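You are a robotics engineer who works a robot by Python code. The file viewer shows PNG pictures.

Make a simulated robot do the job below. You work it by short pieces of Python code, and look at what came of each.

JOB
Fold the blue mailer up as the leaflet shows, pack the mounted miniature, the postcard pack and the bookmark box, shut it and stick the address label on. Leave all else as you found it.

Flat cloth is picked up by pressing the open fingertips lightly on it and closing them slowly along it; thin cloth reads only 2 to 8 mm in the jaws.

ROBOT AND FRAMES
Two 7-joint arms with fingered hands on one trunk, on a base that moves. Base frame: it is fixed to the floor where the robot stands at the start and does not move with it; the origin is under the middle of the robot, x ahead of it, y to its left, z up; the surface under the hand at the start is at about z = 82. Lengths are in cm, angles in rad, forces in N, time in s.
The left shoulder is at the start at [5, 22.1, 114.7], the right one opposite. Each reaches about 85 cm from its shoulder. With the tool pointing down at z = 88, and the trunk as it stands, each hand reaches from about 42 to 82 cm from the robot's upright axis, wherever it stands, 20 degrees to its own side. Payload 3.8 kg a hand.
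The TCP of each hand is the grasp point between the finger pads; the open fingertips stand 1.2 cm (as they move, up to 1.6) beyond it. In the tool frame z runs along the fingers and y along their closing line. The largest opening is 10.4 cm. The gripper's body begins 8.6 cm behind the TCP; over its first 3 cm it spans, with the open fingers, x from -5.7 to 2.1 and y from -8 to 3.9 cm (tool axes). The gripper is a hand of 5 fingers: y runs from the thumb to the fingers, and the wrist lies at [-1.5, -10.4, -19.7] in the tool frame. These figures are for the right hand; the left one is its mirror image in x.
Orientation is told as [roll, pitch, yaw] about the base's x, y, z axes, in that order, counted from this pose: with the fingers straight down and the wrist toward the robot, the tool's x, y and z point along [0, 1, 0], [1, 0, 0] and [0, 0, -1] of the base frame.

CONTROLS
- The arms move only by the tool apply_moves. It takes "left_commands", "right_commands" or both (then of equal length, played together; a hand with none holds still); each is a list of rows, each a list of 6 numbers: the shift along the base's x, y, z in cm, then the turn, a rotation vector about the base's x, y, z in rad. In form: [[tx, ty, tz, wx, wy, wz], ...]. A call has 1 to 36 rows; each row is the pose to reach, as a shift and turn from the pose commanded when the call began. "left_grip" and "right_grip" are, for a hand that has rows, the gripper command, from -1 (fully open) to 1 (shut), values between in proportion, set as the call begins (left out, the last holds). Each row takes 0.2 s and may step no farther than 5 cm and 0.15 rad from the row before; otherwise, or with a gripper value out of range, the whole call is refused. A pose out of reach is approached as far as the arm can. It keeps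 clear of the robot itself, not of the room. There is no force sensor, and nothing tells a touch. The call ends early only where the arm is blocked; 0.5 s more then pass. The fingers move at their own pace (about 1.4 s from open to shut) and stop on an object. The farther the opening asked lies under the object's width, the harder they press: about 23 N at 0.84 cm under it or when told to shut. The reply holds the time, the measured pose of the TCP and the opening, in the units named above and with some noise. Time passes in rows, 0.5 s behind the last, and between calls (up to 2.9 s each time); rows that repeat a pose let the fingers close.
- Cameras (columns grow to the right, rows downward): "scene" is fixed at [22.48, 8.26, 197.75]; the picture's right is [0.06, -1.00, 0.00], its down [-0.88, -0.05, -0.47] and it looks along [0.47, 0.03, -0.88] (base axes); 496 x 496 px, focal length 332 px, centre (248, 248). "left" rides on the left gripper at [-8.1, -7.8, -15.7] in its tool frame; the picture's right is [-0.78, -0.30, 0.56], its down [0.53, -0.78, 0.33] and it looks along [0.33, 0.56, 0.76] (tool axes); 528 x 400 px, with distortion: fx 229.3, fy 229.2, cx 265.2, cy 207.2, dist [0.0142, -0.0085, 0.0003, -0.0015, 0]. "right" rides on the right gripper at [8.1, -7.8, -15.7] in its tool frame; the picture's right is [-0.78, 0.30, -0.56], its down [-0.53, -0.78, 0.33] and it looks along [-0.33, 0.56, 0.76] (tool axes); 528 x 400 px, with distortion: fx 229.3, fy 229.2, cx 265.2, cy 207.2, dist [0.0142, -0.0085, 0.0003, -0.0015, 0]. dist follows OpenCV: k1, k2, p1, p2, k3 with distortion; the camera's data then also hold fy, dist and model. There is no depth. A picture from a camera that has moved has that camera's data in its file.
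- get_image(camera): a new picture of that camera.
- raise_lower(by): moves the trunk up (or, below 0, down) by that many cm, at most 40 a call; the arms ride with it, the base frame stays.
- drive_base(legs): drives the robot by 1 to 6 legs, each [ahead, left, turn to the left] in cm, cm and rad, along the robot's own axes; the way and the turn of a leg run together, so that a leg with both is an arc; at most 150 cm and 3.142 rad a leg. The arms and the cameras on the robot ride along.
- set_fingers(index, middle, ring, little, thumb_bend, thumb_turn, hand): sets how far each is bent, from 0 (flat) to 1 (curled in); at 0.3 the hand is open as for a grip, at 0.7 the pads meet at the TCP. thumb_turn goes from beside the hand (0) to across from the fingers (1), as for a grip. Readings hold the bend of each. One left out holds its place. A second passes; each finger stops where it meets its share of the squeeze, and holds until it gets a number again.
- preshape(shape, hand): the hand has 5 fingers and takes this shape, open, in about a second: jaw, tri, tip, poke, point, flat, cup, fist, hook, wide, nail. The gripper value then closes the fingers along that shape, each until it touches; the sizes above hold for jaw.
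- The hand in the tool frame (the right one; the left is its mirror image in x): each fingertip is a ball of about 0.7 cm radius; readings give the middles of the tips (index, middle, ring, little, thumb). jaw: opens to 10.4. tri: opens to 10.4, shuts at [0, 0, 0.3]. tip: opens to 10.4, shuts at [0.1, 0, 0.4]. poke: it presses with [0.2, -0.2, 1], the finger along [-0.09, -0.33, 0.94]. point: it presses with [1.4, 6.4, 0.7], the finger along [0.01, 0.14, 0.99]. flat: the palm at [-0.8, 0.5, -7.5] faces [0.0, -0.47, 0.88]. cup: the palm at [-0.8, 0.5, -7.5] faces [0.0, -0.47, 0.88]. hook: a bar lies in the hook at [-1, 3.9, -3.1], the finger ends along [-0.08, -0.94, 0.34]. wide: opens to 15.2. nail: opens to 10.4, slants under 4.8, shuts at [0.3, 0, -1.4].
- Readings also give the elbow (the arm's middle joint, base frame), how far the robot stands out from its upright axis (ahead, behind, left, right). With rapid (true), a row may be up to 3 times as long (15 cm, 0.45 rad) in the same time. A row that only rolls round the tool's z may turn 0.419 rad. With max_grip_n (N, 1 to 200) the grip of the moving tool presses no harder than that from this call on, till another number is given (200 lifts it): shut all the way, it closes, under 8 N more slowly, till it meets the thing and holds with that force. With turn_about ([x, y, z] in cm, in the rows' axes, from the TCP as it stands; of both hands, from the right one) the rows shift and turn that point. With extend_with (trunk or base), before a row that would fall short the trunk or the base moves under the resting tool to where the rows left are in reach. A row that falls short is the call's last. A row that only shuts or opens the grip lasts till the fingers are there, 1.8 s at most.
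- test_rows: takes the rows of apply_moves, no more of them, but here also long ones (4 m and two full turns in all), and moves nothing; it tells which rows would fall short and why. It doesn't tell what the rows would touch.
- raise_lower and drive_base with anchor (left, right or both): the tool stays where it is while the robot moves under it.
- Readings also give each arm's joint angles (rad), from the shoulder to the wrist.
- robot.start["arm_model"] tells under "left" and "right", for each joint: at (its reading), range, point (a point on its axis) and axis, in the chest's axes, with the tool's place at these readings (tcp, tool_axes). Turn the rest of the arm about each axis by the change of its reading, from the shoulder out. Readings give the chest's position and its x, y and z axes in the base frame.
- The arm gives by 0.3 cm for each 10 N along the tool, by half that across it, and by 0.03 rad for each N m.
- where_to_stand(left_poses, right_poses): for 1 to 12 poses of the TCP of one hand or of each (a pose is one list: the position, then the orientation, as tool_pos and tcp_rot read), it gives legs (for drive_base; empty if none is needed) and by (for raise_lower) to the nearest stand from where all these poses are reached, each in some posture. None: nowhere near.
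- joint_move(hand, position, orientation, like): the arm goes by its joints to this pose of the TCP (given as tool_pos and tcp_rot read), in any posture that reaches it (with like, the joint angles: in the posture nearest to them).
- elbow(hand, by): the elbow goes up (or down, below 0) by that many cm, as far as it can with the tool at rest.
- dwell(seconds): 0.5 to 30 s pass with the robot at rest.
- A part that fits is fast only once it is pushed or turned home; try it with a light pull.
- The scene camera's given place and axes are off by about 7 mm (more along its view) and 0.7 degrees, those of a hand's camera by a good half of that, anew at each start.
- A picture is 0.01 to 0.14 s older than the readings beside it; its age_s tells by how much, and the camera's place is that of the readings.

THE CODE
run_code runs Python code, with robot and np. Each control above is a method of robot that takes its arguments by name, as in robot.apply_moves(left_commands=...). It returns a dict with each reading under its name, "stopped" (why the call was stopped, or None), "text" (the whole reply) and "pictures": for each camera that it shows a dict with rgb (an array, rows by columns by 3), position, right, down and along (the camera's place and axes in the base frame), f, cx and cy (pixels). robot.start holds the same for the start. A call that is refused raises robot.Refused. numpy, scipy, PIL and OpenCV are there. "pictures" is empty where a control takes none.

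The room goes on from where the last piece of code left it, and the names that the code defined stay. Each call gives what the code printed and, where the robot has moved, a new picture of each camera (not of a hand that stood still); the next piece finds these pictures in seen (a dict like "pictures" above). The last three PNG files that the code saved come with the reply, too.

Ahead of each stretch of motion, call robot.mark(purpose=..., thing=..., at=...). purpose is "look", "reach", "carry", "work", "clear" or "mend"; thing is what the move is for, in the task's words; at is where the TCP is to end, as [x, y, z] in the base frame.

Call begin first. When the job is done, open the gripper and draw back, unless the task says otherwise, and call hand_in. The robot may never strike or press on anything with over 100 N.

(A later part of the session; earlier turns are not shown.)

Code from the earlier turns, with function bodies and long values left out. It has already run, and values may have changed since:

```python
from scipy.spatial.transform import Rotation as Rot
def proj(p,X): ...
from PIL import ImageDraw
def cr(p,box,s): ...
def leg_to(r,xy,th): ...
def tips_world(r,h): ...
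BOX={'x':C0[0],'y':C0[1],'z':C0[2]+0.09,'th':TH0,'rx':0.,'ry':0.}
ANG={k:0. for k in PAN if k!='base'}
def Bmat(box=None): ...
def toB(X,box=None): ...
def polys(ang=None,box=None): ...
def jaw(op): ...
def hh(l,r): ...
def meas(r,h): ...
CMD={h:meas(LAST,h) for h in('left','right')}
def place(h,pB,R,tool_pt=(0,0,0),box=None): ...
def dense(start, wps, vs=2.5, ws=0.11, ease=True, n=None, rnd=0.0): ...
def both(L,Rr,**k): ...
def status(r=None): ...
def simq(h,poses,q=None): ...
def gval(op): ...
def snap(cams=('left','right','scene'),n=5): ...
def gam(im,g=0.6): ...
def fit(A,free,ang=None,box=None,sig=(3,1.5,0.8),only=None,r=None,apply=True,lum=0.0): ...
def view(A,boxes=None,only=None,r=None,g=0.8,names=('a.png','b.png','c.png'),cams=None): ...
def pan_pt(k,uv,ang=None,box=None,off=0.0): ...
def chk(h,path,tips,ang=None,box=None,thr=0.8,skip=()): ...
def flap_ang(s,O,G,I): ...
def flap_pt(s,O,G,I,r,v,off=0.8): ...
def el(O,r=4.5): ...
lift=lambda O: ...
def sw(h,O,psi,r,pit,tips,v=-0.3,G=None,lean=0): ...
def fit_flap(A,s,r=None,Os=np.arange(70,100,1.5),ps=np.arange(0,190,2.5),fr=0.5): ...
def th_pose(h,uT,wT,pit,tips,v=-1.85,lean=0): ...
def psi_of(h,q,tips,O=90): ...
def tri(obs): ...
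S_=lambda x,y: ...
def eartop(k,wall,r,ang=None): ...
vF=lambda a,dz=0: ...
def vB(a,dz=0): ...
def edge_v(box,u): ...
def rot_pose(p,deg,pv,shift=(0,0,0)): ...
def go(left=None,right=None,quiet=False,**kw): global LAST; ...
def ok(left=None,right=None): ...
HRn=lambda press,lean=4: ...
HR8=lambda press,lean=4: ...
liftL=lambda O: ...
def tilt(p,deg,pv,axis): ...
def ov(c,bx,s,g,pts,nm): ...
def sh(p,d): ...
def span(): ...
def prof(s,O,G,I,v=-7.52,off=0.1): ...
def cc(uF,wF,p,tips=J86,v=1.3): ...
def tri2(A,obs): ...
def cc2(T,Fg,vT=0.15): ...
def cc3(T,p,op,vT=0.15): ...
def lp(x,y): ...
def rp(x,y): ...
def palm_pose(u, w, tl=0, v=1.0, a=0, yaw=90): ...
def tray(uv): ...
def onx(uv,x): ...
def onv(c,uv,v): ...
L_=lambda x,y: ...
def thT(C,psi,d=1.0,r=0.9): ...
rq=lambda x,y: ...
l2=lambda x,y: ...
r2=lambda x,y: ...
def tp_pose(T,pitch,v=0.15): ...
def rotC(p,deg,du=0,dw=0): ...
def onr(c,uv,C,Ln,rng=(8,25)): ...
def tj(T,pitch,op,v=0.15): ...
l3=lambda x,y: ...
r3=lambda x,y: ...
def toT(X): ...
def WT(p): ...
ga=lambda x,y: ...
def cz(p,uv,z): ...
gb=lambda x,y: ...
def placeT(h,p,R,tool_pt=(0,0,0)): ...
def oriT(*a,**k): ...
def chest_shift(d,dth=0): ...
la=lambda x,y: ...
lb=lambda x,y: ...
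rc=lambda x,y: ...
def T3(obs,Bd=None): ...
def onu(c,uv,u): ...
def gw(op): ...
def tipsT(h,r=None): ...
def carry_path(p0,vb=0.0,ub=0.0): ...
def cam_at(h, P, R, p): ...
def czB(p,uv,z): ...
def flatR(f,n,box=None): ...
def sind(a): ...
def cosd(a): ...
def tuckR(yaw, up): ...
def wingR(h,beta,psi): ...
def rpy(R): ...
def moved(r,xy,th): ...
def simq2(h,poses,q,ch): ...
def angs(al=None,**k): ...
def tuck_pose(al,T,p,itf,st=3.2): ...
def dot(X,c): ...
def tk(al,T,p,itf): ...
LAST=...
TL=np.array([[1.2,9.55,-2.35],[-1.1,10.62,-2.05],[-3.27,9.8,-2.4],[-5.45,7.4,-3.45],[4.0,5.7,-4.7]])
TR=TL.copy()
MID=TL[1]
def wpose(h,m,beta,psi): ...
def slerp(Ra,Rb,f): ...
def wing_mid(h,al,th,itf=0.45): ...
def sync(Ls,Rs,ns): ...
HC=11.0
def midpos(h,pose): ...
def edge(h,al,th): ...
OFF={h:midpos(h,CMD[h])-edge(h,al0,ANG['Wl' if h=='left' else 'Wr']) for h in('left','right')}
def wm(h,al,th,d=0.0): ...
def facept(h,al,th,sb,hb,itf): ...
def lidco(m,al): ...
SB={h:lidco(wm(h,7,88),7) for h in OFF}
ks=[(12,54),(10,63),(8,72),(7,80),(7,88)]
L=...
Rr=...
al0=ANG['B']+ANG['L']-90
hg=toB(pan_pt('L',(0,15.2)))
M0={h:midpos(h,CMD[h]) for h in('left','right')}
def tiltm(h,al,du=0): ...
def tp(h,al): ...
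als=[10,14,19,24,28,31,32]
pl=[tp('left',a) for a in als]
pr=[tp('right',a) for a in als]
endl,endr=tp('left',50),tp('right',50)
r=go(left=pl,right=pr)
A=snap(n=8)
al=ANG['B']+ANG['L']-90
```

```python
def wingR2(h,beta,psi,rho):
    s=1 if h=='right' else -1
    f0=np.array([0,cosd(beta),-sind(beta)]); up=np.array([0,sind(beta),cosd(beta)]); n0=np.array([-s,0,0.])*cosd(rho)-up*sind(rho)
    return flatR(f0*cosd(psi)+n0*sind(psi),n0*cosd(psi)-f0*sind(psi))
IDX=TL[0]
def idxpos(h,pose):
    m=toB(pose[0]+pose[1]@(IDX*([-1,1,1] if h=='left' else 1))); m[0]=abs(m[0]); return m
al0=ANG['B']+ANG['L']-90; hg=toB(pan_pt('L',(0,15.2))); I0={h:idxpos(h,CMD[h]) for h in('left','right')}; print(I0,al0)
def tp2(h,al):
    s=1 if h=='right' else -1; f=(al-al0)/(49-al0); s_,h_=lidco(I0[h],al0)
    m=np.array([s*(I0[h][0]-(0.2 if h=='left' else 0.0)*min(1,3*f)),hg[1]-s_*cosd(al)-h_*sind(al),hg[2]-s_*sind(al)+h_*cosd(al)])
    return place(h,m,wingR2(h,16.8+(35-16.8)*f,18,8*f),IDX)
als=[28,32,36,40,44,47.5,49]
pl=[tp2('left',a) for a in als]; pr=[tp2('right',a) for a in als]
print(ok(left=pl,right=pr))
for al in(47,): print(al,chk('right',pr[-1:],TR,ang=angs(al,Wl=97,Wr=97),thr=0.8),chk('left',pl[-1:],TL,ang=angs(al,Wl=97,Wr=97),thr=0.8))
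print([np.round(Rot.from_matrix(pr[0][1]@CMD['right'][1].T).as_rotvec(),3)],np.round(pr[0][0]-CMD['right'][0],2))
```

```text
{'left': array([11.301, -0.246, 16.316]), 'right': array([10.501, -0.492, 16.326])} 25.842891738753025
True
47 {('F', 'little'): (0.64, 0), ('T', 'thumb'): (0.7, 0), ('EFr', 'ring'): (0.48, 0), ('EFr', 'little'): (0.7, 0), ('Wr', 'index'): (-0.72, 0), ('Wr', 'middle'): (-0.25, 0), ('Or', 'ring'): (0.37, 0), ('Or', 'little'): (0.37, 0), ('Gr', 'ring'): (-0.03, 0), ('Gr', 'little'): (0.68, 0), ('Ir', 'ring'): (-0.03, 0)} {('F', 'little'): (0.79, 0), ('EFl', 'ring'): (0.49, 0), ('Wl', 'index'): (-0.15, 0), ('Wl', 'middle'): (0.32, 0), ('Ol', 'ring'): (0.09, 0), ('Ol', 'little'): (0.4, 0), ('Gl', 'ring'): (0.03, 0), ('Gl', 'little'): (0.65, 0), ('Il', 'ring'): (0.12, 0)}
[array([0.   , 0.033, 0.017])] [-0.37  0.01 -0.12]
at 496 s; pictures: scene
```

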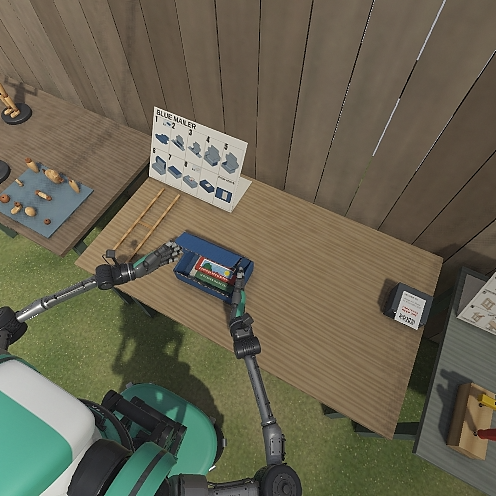

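```python
als=[28,32,36,40,44,47,48.3]
pl=[tp2('left',a) for a in als]; pr=[tp2('right',a) for a in als]
r=go(left=pl,right=pr)
A=snap();A=snap(n=8)
ANG.update(angs(45))
fit(A,['pose','L'],r=r,sig=(4,2,1))
fit(A,['pose','B','L','T','Wl','Wr'],r=r,sig=(1.5,0.8))
al=ANG['B']+ANG['L']-90; print('alpha',al)
for h in('left','right'):
    t=toB(tips_world(LAST,h)); print(h,t.round(2).tolist(),[np.round(lidco(x,al),2).tolist() for x in t[:3]])
view(A,r=r)
```

```text
left tcpB [ -7.22 -11.42  16.12] err [ 0.09 -0.04  0.12] [-0.003 -0.004  0.002] w 0.0 flat q [0.756, 0.897, -0.672, 1.976, 1.206, -0.766, 1.801] elb [-46. -47.  18.]
   tipsB [[-11.16, -3.07, 12.46], [-11.08, -3.42, 9.88], [-11.62, -5.34, 8.74], [-12.76, -8.55, 8.39], [-12.23, -4.86, 17.38]]
   tips [[-1.2, 9.53, -2.5], [1.09, 10.62, -1.92], [3.17, 9.75, -2.35], [5.41, 7.5, -3.62], [-4.07, 5.58, -4.68]] [0.0, 0.0, 0.0, 0.01, 0.7, 0.0]
right tcpB [  6.78 -11.66  16.12] err [ 0.07 -0.05  0.2 ] [-0.004 -0.001  0.005] w 9.62 flat q [1.121, 1.068, -1.101, 1.906, 1.545, -0.565, 1.637] elb [ 44. -49.  25.]
   tipsB [[10.61, -3.18, 12.43], [10.69, -3.6, 9.9], [11.19, -5.6, 8.74], [11.99, -8.82, 8.38], [11.71, -5.0, 17.21]]
   tips [[1.24, 9.64, -2.42], [-1.07, 10.67, -1.99], [-3.21, 9.74, -2.37], [-5.43, 7.41, -3.28], [3.96, 5.74, -4.62]] [0.0, 0.0, 0.0, 0.02, 0.7, 0.0]
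t 497.9 stopped None chest [12.67, 50.82, 115.17]
fit {'x': 72.69, 'y': 24.04, 'th': -0.424, 'L': 59.29} th deg -24.28 score 9.07
fit {'x': 72.78, 'y': 24.09, 'th': -0.437, 'B': 97.19, 'L': 40.56, 'T': 70.31, 'Wl': 93.29, 'Wr': 96.26} th deg -25.04 score 8.94
alpha 47.751891931849286
left [[-10.55, -3.9, 12.46], [-10.45, -4.25, 9.88], [-10.89, -6.19, 8.74], [-11.86, -9.45, 8.39], [-11.52, -5.74, 17.38]] [[3.45, 11.34], [5.6, 9.86], [7.75, 10.54]]
right [[11.19, -2.83, 12.43], [11.29, -3.25, 9.9], [11.91, -5.21, 8.74], [12.88, -8.39, 8.38], [12.39, -4.59, 17.21]] [[2.76, 10.53], [4.91, 9.14], [7.09, 9.81]]
at 498 s; pictures: scene, right, left, a.png, b.png, c.png
```

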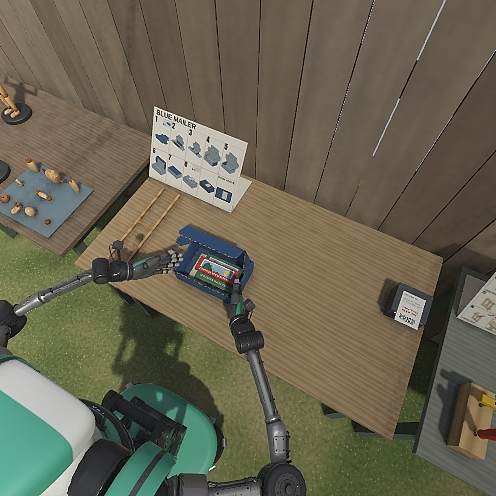

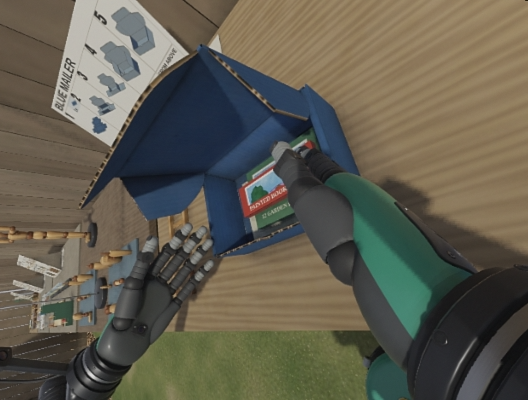

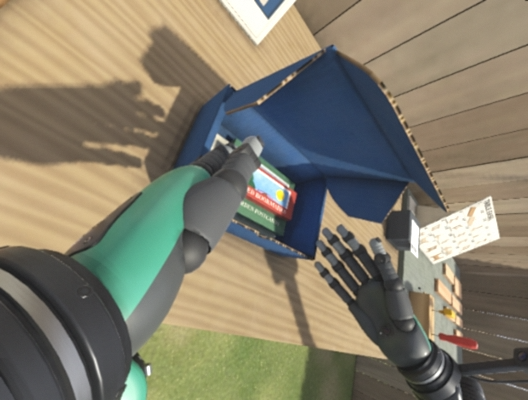

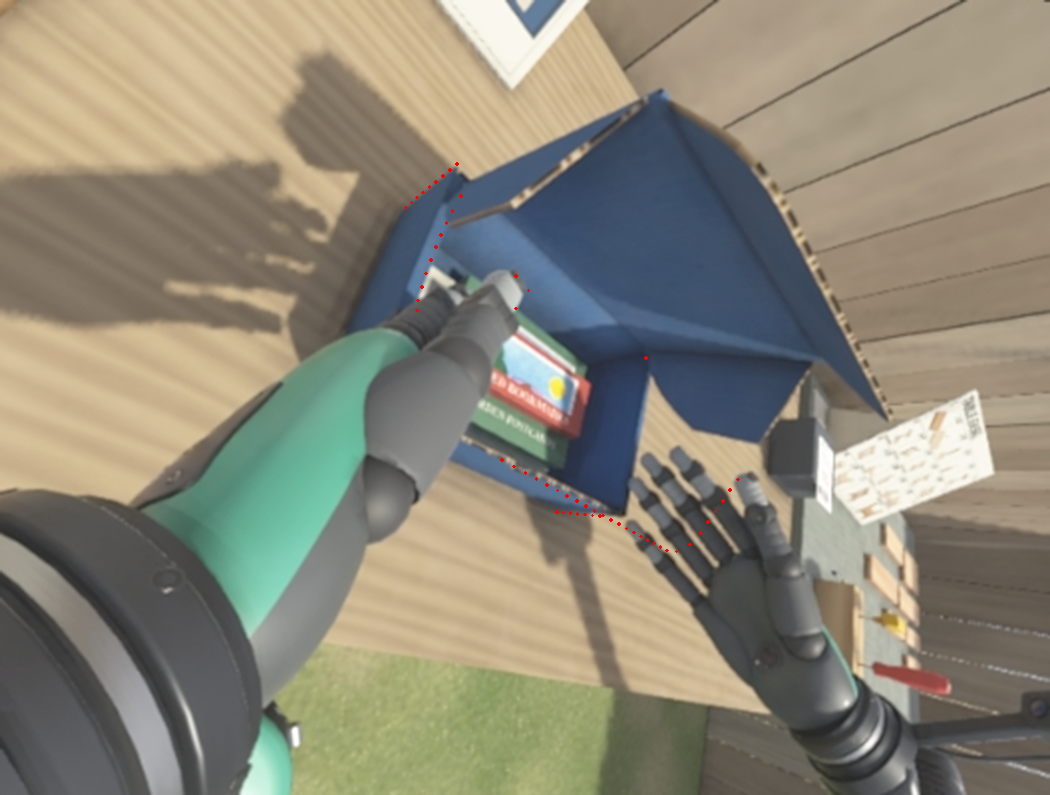

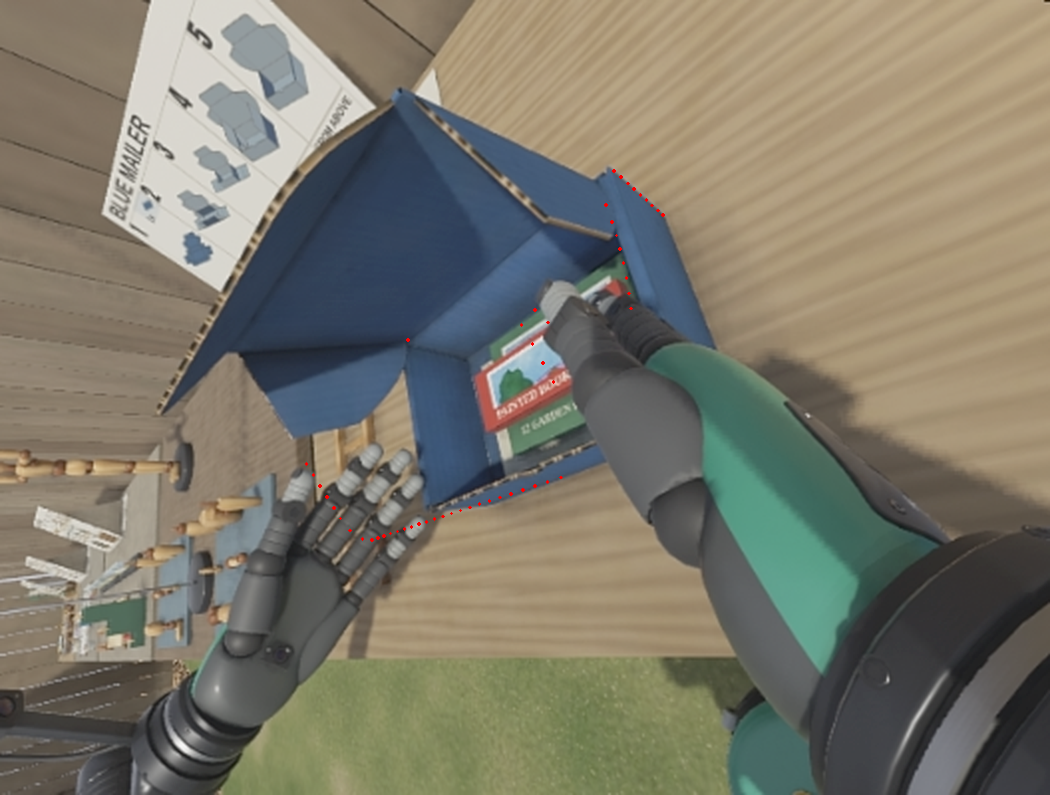

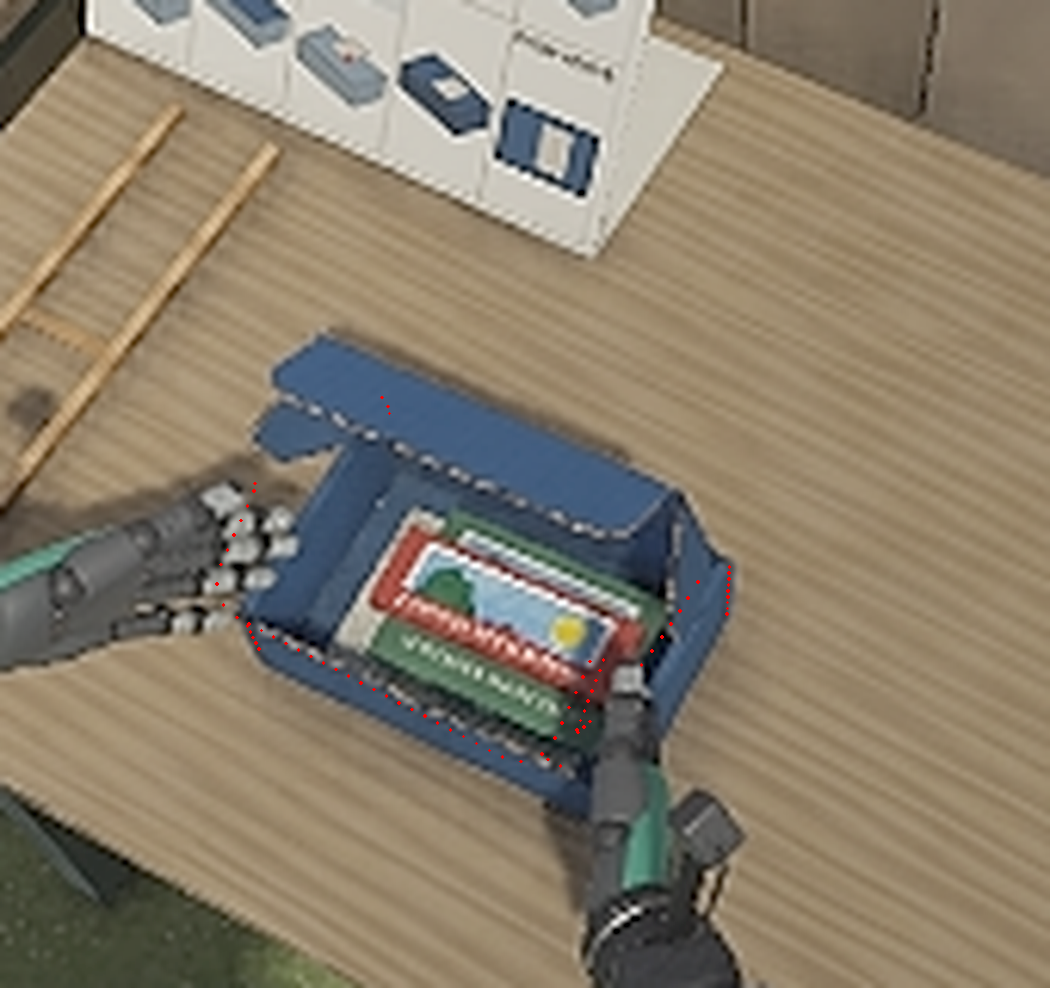

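```python
BOX.update({'x':72.39,'y':23.8,'th':-0.383}); ANG.update({'B':85,'T':40,'Wl':88,'Wr':88}); ANG.update(angs(20))
fit(A,['pose','L'],r=LAST,sig=(4,2,1))
fit(A,['pose','B','L','T','Wl','Wr'],r=LAST,sig=(1.5,0.8))
al=ANG['B']+ANG['L']-90; print('alpha',al)
view(A,r=LAST,boxes={'left':[170,20,460,270],'right':[70,20,370,270]})
```

```text
fit {'x': 72.34, 'y': 24.02, 'th': -0.403, 'L': 22.2} th deg -23.12 score 23.39
fit {'x': 72.47, 'y': 23.93, 'th': -0.39, 'B': 87.21, 'L': 19.2, 'T': 41.52, 'Wl': 74.06, 'Wr': 76.26} th deg -22.36 score 29.38
alpha 16.410455835113922
at 498 s; pictures: a.png, b.png, c.png
```

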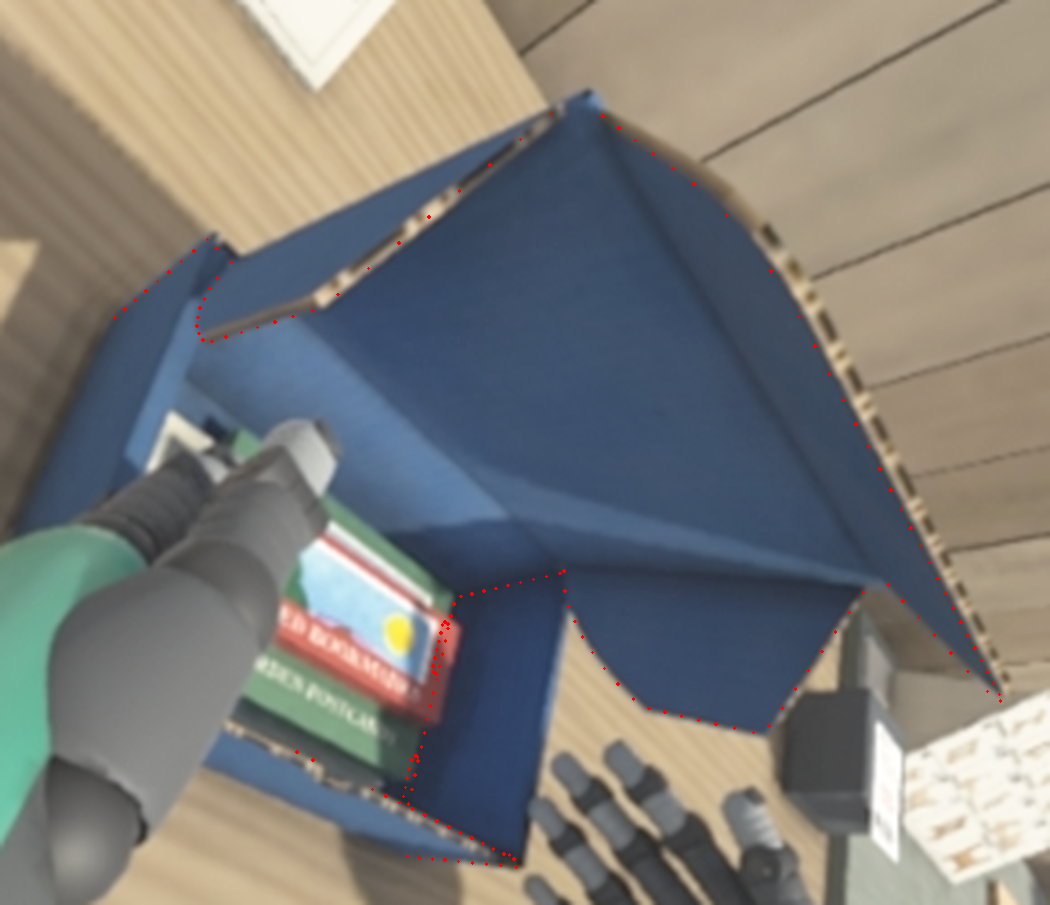

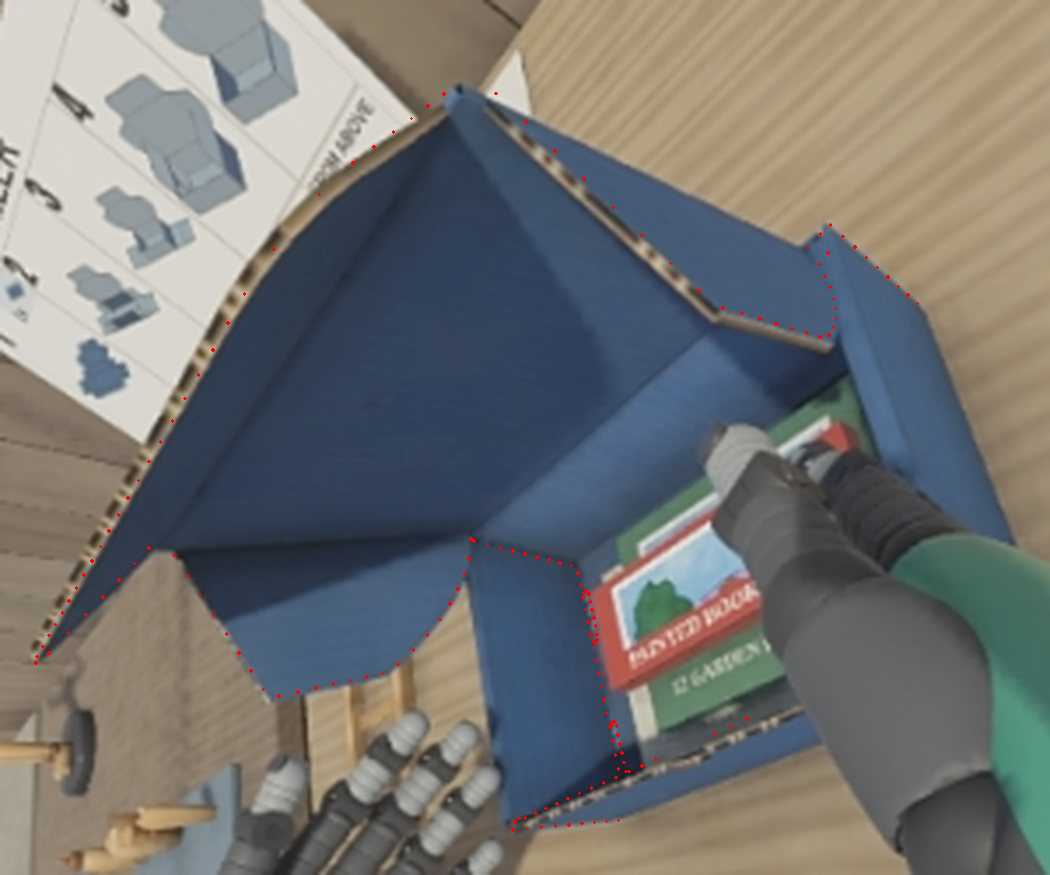

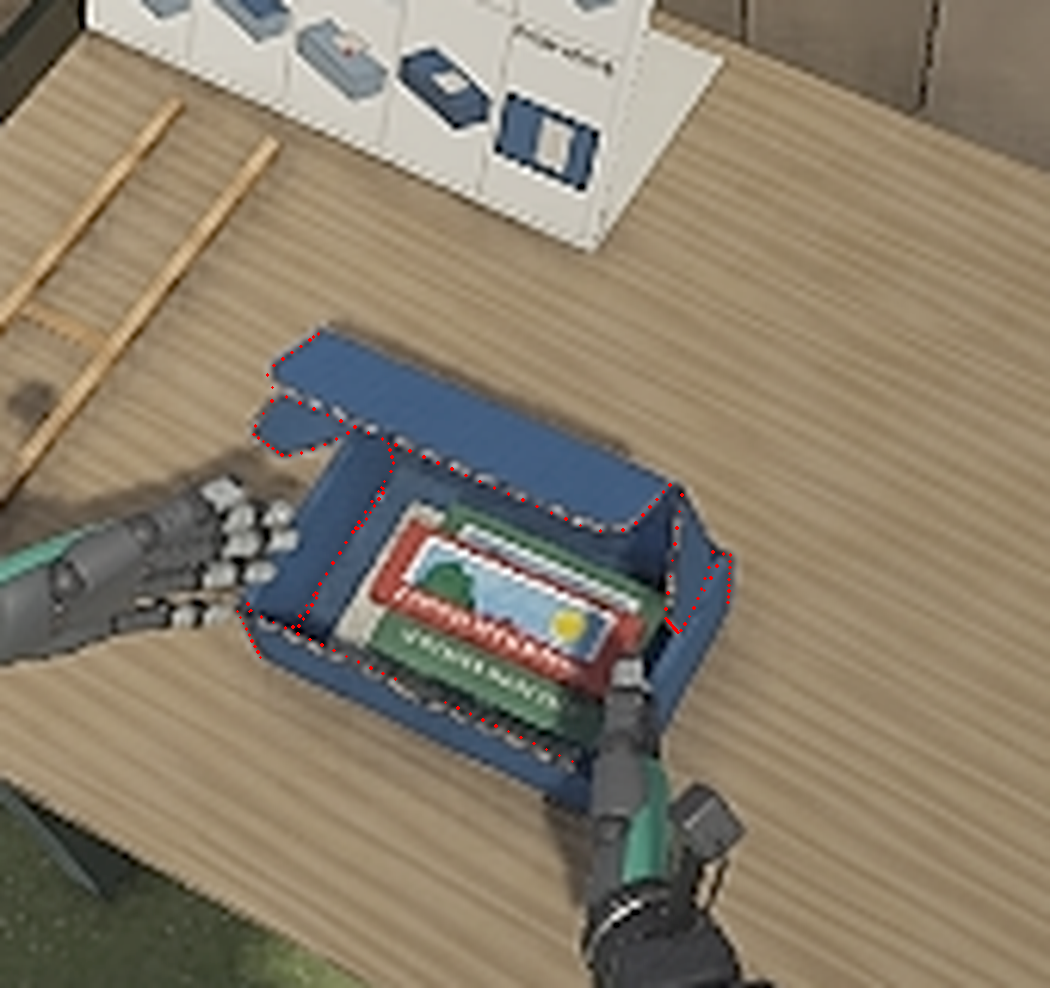

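```python
hg=toB(pan_pt('L',(0,15.2))); al0=ANG['B']+ANG['L']-90
def lidpt(h,al,u,s_,h_):
    s=1 if h=='right' else -1
    return np.array([s*u,hg[1]-s_*cosd(al)-h_*sind(al),hg[2]-s_*sind(al)+h_*cosd(al)])
def clampR(h,al,phi):
    s=1 if h=='right' else -1; back=np.array([0,cosd(al),sind(al)]); inw=np.array([-s,0,0.])
    z=inw*cosd(phi)-back*sind(phi); y=back*cosd(phi)+inw*sind(phi)
    return Bmat()@np.array([np.cross(y,z),y,z]).T
OP=4.6; JT=np.array(jaw(OP)); print(JT.round(2))
def clamp(h,al,ut,st=4.8,ht=11.3,phi=21,alR=None):
    return place(h,lidpt(h,al,ut,st,ht),clampR(h,al if alR is None else alR,phi),JT[4])
for h in('left','right'):
    P,R=clamp(h,al0,11.15); t=toB(P+(JT*([-1,1,1] if h=='left' else 1))@R.T); print(h,[[round(x[0],2)]+np.round(lidco(x,al0),2).tolist() for x in t])
RD={h:clamp(h,al0,17.5,st=4.3) for h in('left','right')}
paths={}
for h in('left','right'):
    s=1 if h=='right' else -1; Rc_=CMD[h][1]
    paths[h]=[place(h,(s*14.5,-3.3,11.5),slerp(Rc_,RD[h][1],0.08),MID),place(h,(s*17.5,2,15),slerp(Rc_,RD[h][1],0.4),MID),place(h,(s*17.3,8,18.5),slerp(Rc_,RD[h][1],0.75),MID),RD[h]]
pl,pr=both(paths['left'],paths['right'],vs=3,ws=0.125)
als=np.linspace(al0,56,9)
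tl=dense(pl[-1],[clamp('left',al0,11.15)])+[clamp('left',a,11.15) for a in als]; tr=dense(pr[-1],[clamp('right',al0,11.15)])+[clamp('right',a,11.15) for a in als]
print(len(pl),ok(left=pl+tl,right=pr+tr),chk('left',pl,TL,thr=1),chk('right',pr,TR,thr=1))
for h,a,b in(('left',pl,tl),('right',pr,tr)):
    q,e=simq(h,a); print(h,q,e,simq(h,b[:5],q),simq(h,b,q))
    print(chk(h,a[-1:],np.array(jaw(10.4)),thr=2),chk(h,b[-1:],JT,ang=angs(56,Wl=94,Wr=94),thr=1.5),chk(h,b[-9:-8],JT,ang=angs(al0,Wl=94,Wr=94),thr=1.5))
```

```text
[[ 0.63  2.97  0.36]
 [-1.1   2.99  0.41]
 [-2.74  3.08 -0.01]
 [-4.25  3.09 -1.5 ]
 [ 0.01 -3.06  0.26]]
left [[np.float64(-8.9), -0.79, 11.92], [np.float64(-8.84), -0.79, 10.19], [np.float64(-9.2), -1.02, 8.55], [np.float64(-10.59), -1.56, 7.04], [np.float64(-11.15), 4.8, 11.3]]
right [[np.float64(8.9), -0.79, 11.92], [np.float64(8.84), -0.79, 10.19], [np.float64(9.2), -1.02, 8.55], [np.float64(10.59), -1.56, 7.04], [np.float64(11.15), 4.8, 11.3]]
TEST left hand would fall short: row 10, 11, 12, 13, 14, 15, 16, 17, 18, 19, 20, 21, 22, 23, 24, 25 (row 10: the arm is stretched; short by 1.7 cm and 0.07 rad; the last pose is in reach with the trunk moved by -10.0 cm; with extend_with the robot looks for a place from which the rows are in reach)
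right hand would fall short: row 9, 10, 11, 12, 13, 14, 15, 16, 17, 18, 19, 20, 21, 22, 23, 24, 25 (row 9: the arm is stretched; short by 0.5 cm and 0.017 rad; the last pose is in reach with the trunk moved by -15.0 cm; with extend_with the robot looks for a place from which the rows are in reach)
left fingertips at the last pose, as now bent (base frame): [[78.0, 31.7, 103.2], [79.7, 29.9, 102.5], [81.3, 30.1, 100.8], [83.0, 31.5, 98.2], [75.6, 36.4, 102.3]]
right fingertips at the last pose, as now bent (base frame): [[70.8, 14.7, 103.2], [73.3, 14.6, 102.5], [74.4, 13.4, 100.8], [74.5, 11.5, 98.0], [65.9, 13.0, 102.4]]
11 False {('Ol', 'ring'): (0.76, 0), ('Gl', 'ring'): (0.76, 0)} {('Or', 'ring'): (0.61, 0), ('Gr', 'ring'): (0.61, 0), ('Ir', 'ring'): (0.94, 0)}
left [ 1.35  0.28 -0.3   0.19  2.05 -1.45 -0.46] 3.32 (array([ 1.35,  0.18, -0.28,  0.19,  2.01, -1.38, -0.47]), np.float64(3.14)) (array([ 1.23,  0.16, -0.07,  0.19,  1.94, -1.59, -1.25]), np.float64(3.14))
{} {('L', 'index'): (0.01, 0), ('L', 'middle'): (0.01, 0), ('L', 'ring'): (0.24, 0), ('L', 'little'): (0.78, 0), ('Wl', 'index'): (0.92, 0), ('Wl', 'middle'): (1.33, 0), ('Wl', 'ring'): (1.2, 0), ('Wl', 'little'): (0.84, 0), ('Wl', 'thumb'): (-0.3, 0), ('Ol', 'thumb'): (1.37, 0), ('Gl', 'thumb'): (1.35, 0), ('Il', 'thumb'): (1.36, 0)} {('L', 'index'): (0.01, 0), ('L', 'middle'): (0.01, 0), ('L', 'ring'): (0.24, 0), ('L', 'little'): (0.78, 0), ('Wl', 'index'): (0.92, 0), ('Wl', 'middle'): (1.33, 0), ('Wl', 'ring'): (1.2, 0), ('Wl', 'little'): (0.84, 0), ('Wl', 'thumb'): (-0.3, 0)}
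right [ 1.37  0.32 -0.64  0.19  2.36 -1.45 -0.46] 4.98 (array([ 1.37,  0.23, -0.71,  0.19,  2.42, -1.38, -0.48]), np.float64(4.76)) (array([ 1.25,  0.22, -0.48,  0.19,  2.34, -1.59, -1.25]), np.float64(4.76))
{} {('L', 'index'): (0.01, 0), ('L', 'middle'): (0.01, 0), ('L', 'ring'): (0.24, 0), ('L', 'little'): (0.78, 0), ('Wr', 'index'): (0.92, 0), ('Wr', 'middle'): (1.33, 0), ('Wr', 'ring'): (1.2, 0), ('Wr', 'little'): (0.84, 0), ('Wr', 'thumb'): (-0.3, 0), ('Or', 'thumb'): (1.37, 0), ('Gr', 'thumb'): (1.35, 0), ('Ir', 'thumb'): (1.39, 0)} {('L', 'index'): (0.01, 0), ('L', 'middle'): (0.01, 0), ('L', 'ring'): (0.24, 0), ('L', 'little'): (0.78, 0), ('Wr', 'index'): (0.92, 0), ('Wr', 'middle'): (1.33, 0), ('Wr', 'ring'): (1.2, 0), ('Wr', 'little'): (0.84, 0), ('Wr', 'thumb'): (-0.3, 0)}
at 498 s; pictures: scene
```

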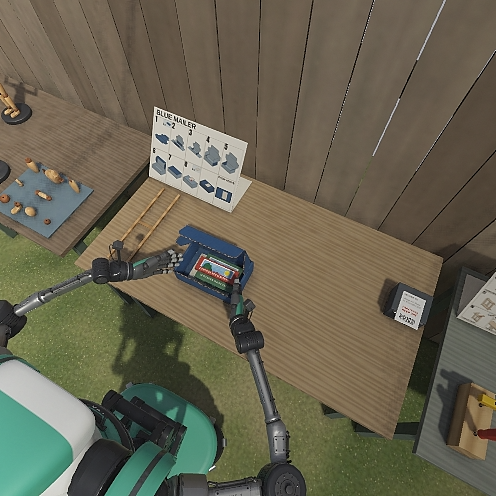

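```python
DV=11.0; sh_=Bmat()@np.array([0,-DV,0])
RD={h:clamp(h,al0,19.5,st=4.3) for h in('left','right')}
RD0={h:(RD[h][0]+sh_,RD[h][1]) for h in RD}
paths={}
for h in('left','right'):
    s=1 if h=='right' else -1; Rc_=CMD[h][1]
    paths[h]=[place(h,(s*14.5,-3.3,11.8),slerp(Rc_,RD[h][1],0.12),MID),place(h,(s*17.5,-1.5,15.5),slerp(Rc_,RD[h][1],0.5),MID),RD0[h]]
pl,pr=both(paths['left'],paths['right'],vs=3,ws=0.125)
print(len(pl),chk('left',pl,TL,thr=1),chk('right',pr,TR,thr=1))
x,y,hd=LAST['robot x, y, heading']; tgt=np.array([x,y,0])-sh_
ch,T_,Q=moved(LAST,tgt,hd)
good=ok(left=pl,right=pr)
for h,a in(('left',pl),('right',pr)):
    q,e=simq(h,a); b=[clamp(h,al0,11.15)]+[clamp(h,a_,11.15) for a_ in als]
    print(h,q,e,simq2(h,b[:1],q,ch),simq2(h,b,q,ch))
    print(chk(h,dense(RD0[h],[RD[h]]),np.array(jaw(10.4)),thr=2))
if good:
    robot.mark(purpose='mend',thing='mailer lid and wings',at=clamp('right',al0,11.15)[0].tolist())
    r=go(left=pl,right=pr,quiet=True)
    r=robot.preshape(shape='jaw',hand='left'); r=robot.preshape(shape='jaw',hand='right')
    r=robot.drive_base(legs=[leg_to(r,tgt,hd)]); LAST=r
    for h in('left','right'): CMD[h]=meas(r,h)
    status(); print(r['robot x, y, heading'],toB([*r['robot x, y, heading'][:2],82]))
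    A=snap(n=8)
    fit(A,['pose','B','L','T','Wl','Wr'],r=r,sig=(1.5,0.8)); print('alpha',ANG['B']+ANG['L']-90)
    view(A,r=r)
```

```text
11 {('Ol', 'ring'): (0.73, 0), ('Gl', 'ring'): (0.73, 0)} {('Or', 'ring'): (0.59, 0), ('Or', 'little'): (0.98, 0), ('Gr', 'ring'): (0.59, 0), ('Ir', 'ring'): (0.88, 0)}
left [ 0.82  0.51 -0.22  1.04  2.16 -1.35 -0.17] 0.0 (array([ 0.77,  0.42, -0.28,  1.21,  2.1 , -1.18, -0.12]), np.float64(0.0)) (array([ 0.58,  0.33, -0.13,  1.26,  2.14, -1.35, -0.91]), np.float64(0.0))
{}
right [ 1.    0.6  -0.53  0.84  2.43 -1.39 -0.3 ] 0.0 (array([ 0.91,  0.55, -0.56,  1.08,  2.4 , -1.17, -0.25]), np.float64(0.0)) (array([ 0.7 ,  0.49, -0.38,  1.14,  2.41, -1.34, -1.02]), np.float64(0.0))
{}
left tcpB [-18.64   3.29  18.33] err [0. 0. 0.] [0. 0. 0.] w 10.13 jaw q [0.824, 0.538, -0.257, 1.058, 2.204, -1.333, -0.175] elb [-38. -32.  15.]
   tipsB [[-16.3, 8.28, 20.52], [-16.03, 8.74, 18.79], [-16.48, 9.47, 17.23], [-18.37, 10.32, 15.9], [-20.67, -2.08, 16.76]]
   tips [[-0.69, 5.88, 0.25], [1.1, 5.93, 0.51], [2.8, 6.01, 0.0], [4.32, 5.74, -1.93], [-0.02, -5.95, 0.12]] [0.31, 0.3, 0.3, 0.3, 0.3, 0.97]
right tcpB [18.79  3.07 18.05] err [0. 0. 0.] [0. 0. 0.] w 9.62 jaw q [0.986, 0.618, -0.539, 0.878, 2.449, -1.375, -0.298] elb [ 36. -31.  18.]
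   tipsB [[16.36, 8.02, 20.15], [16.34, 8.45, 18.47], [16.6, 9.29, 16.93], [18.55, 10.05, 15.61], [20.62, -2.29, 16.44]]
   tips [[0.62, 5.86, 0.35], [-1.12, 5.81, 0.39], [-2.83, 6.06, 0.02], [-4.31, 5.7, -1.93], [-0.03, -5.88, 0.29]] [0.3, 0.3, 0.3, 0.3, 0.35, 0.97]
t 504.2 stopped None chest [22.53, 46.58, 115.07]
[21.66, 46.93, -0.412] [ -1.937 -55.739   0.036]
fit {'x': 72.09, 'y': 23.97, 'th': -0.398, 'B': 86.84, 'L': 18.21, 'T': 38.33, 'Wl': 73.99, 'Wr': 73.99} th deg -22.82 score 20.95
alpha 15.054306324356347
at 510 s; pictures: scene, right, left, a.png, b.png, c.png
```

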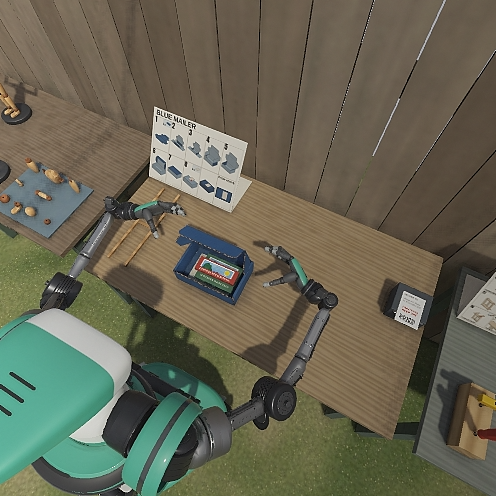

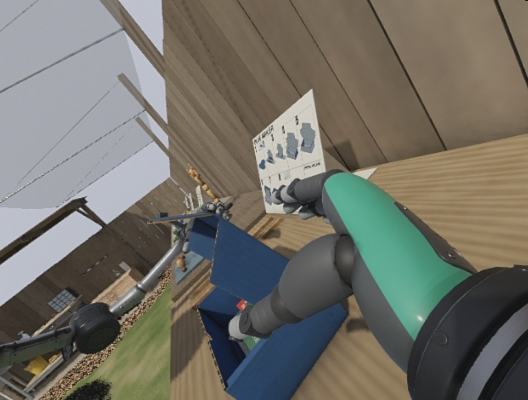

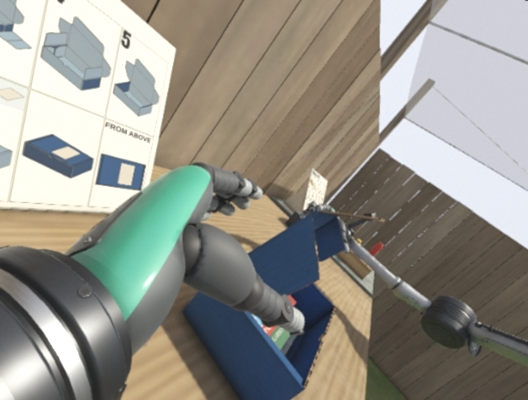

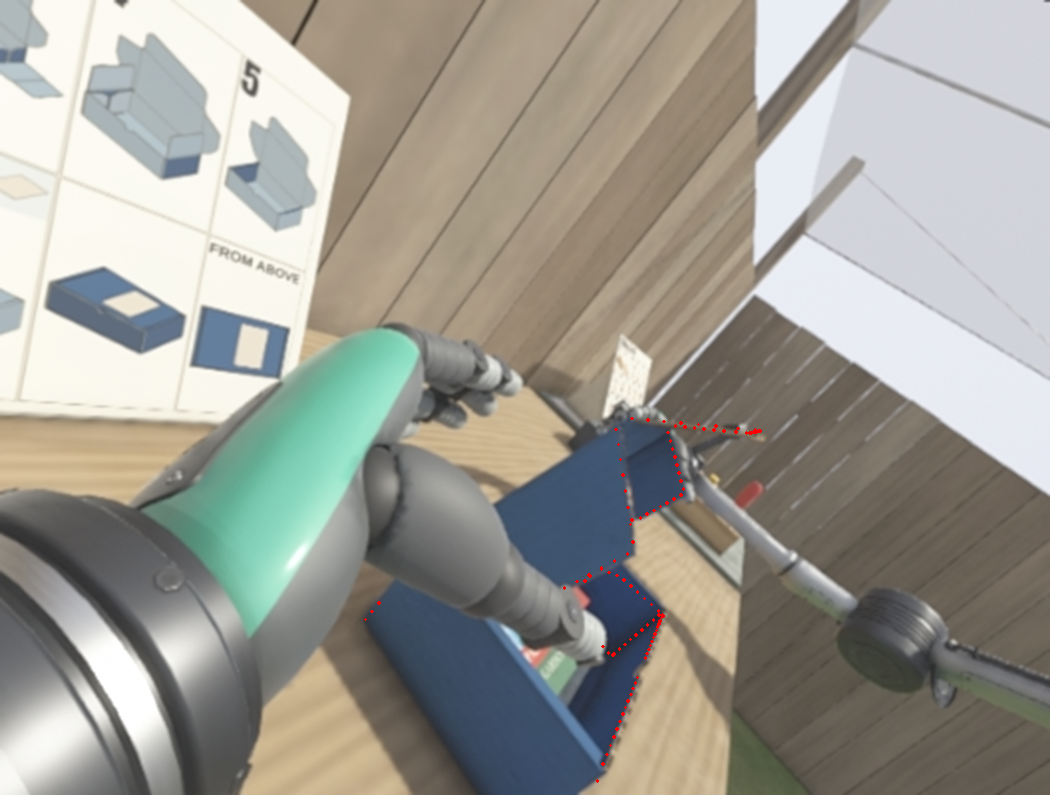

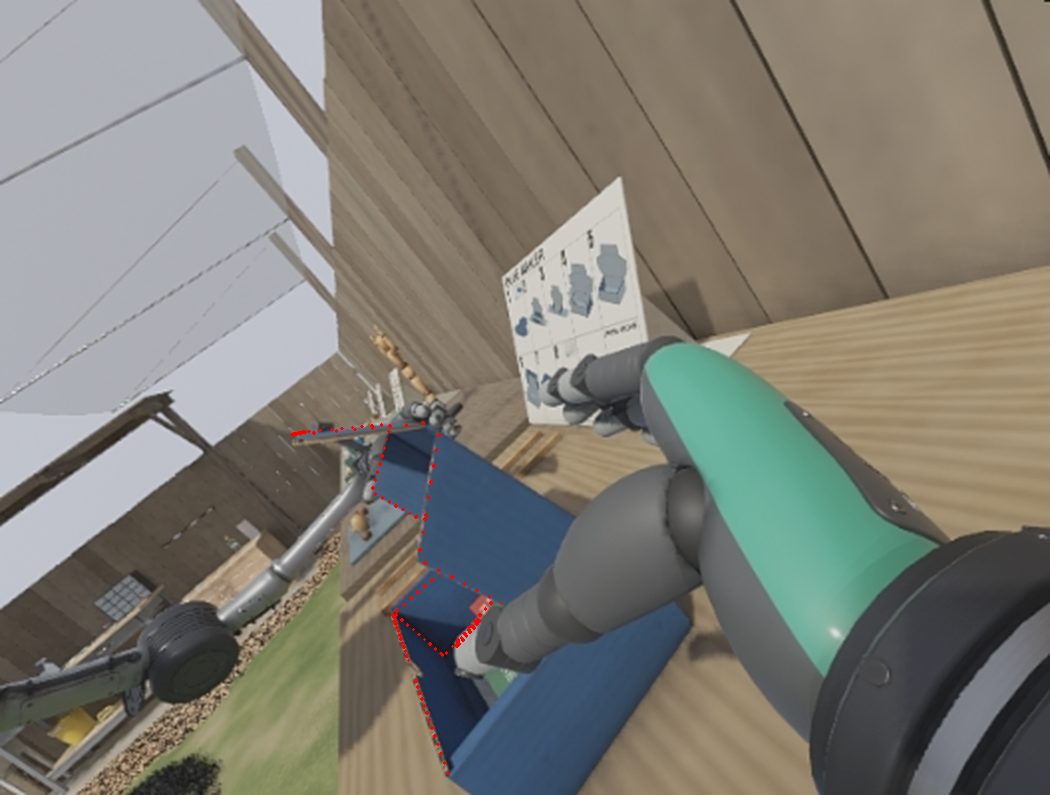

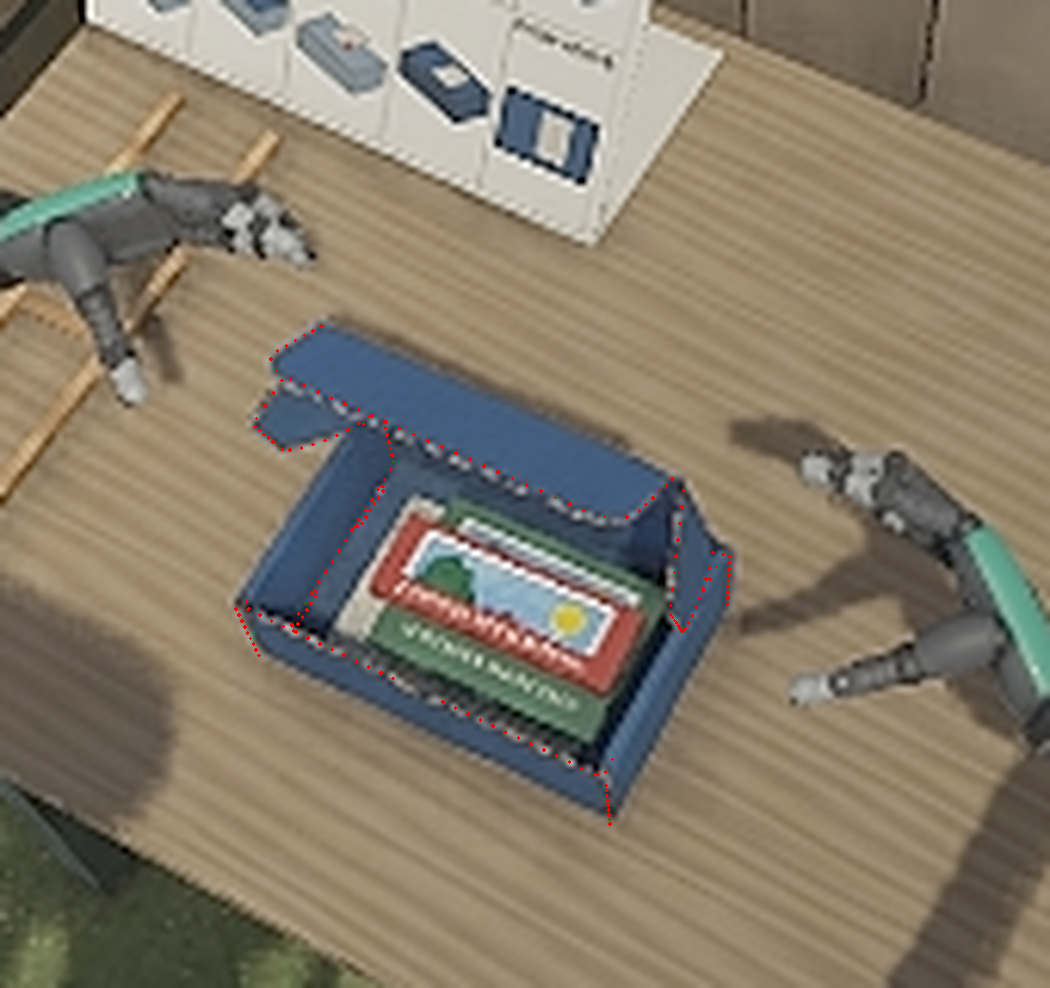

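```python
LEAF=A['left']
hg=toB(pan_pt('L',(0,15.2))); al0=ANG['B']+ANG['L']-90
W_={h:[clamp(h,al0,16.5,st=4.1),clamp(h,al0,14.0,st=4.1),clamp(h,al0,11.8,st=4.3),clamp(h,al0,11.05,st=4.6)] for h in('left','right')}
pl,pr=sync(W_['left'],W_['right'],[3,2,2,2])
print(ok(left=pl,right=pr),chk('right',pr[:5],JT,thr=0.8),chk('left',pl[:5],JT,thr=0.8))
robot.mark(purpose='work',thing='mailer lid wings',at=pr[-1][0].tolist())
r=go(left=pl,right=pr,left_grip=gval(OP),right_grip=gval(OP))
A=snap();A=snap(n=8)
ANG.update({'Wl':95,'Wr':95})
fit(A,['pose','L','Wl','Wr'],r=r,sig=(3,1.5,0.8)); al=ANG['B']+ANG['L']-90; print('alpha',al)
for h in('left','right'):
    t=toB(tips_world(LAST,h)); print(h,[[round(float(x[0]),2)]+np.round(lidco(x,al),2).tolist() for x in t])
view(A,r=r)
```

```text
True {} {}
left tcpB [-10.19   3.88  17.64] err [ 0.    0.25 -0.28] [-0.001  0.002 -0.004] w 4.51 jaw q [0.799, 0.431, -0.319, 1.171, 2.117, -1.18, -0.108] elb [-35. -31.  13.]
   tipsB [[-8.8, 6.25, 18.83], [-8.75, 6.77, 17.19], [-9.03, 7.39, 15.68], [-10.09, 8.39, 14.35], [-11.03, 0.99, 16.92]]
   tips [[-0.54, 2.93, 0.35], [1.18, 3.02, 0.37], [2.8, 3.11, 0.04], [4.34, 3.31, -1.17], [-0.05, -3.08, 0.3]] [0.52, 0.52, 0.52, 0.52, 0.53, 1.0]
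right tcpB [10.2   3.88 17.91] err [ 0.    0.25 -0.01] [0.005 0.001 0.001] w 4.57 jaw q [0.913, 0.548, -0.553, 1.08, 2.381, -1.166, -0.223] elb [ 35. -31.  16.]
   tipsB [[8.71, 6.3, 19.17], [8.72, 6.74, 17.55], [9.15, 7.33, 15.9], [10.13, 8.4, 14.72], [11.09, 0.99, 17.11]]
   tips [[0.57, 3.03, 0.43], [-1.1, 3.02, 0.42], [-2.85, 2.99, -0.03], [-4.27, 3.3, -1.21], [0.0, -3.12, 0.24]] [0.53, 0.52, 0.53, 0.52, 0.52, 1.0]
t 514.8 stopped None chest [22.79, 46.51, 115.09]
fit {'x': 72.05, 'y': 23.64, 'th': -0.403, 'L': 19.43, 'Wl': 101.04, 'Wr': 100.55} th deg -23.09 score 20.25
alpha 16.274525290161293
left [[-9.15, -1.24, 11.51], [-9.1, -1.28, 9.78], [-9.38, -1.44, 8.16], [-10.44, -2.03, 6.61], [-11.35, 4.36, 11.15]]
right [[8.36, -1.46, 11.79], [8.37, -1.42, 10.12], [8.79, -1.53, 8.37], [9.78, -2.22, 6.93], [10.77, 4.21, 11.31]]
at 515 s; pictures: scene, right, left, a.png, b.png, c.png
```

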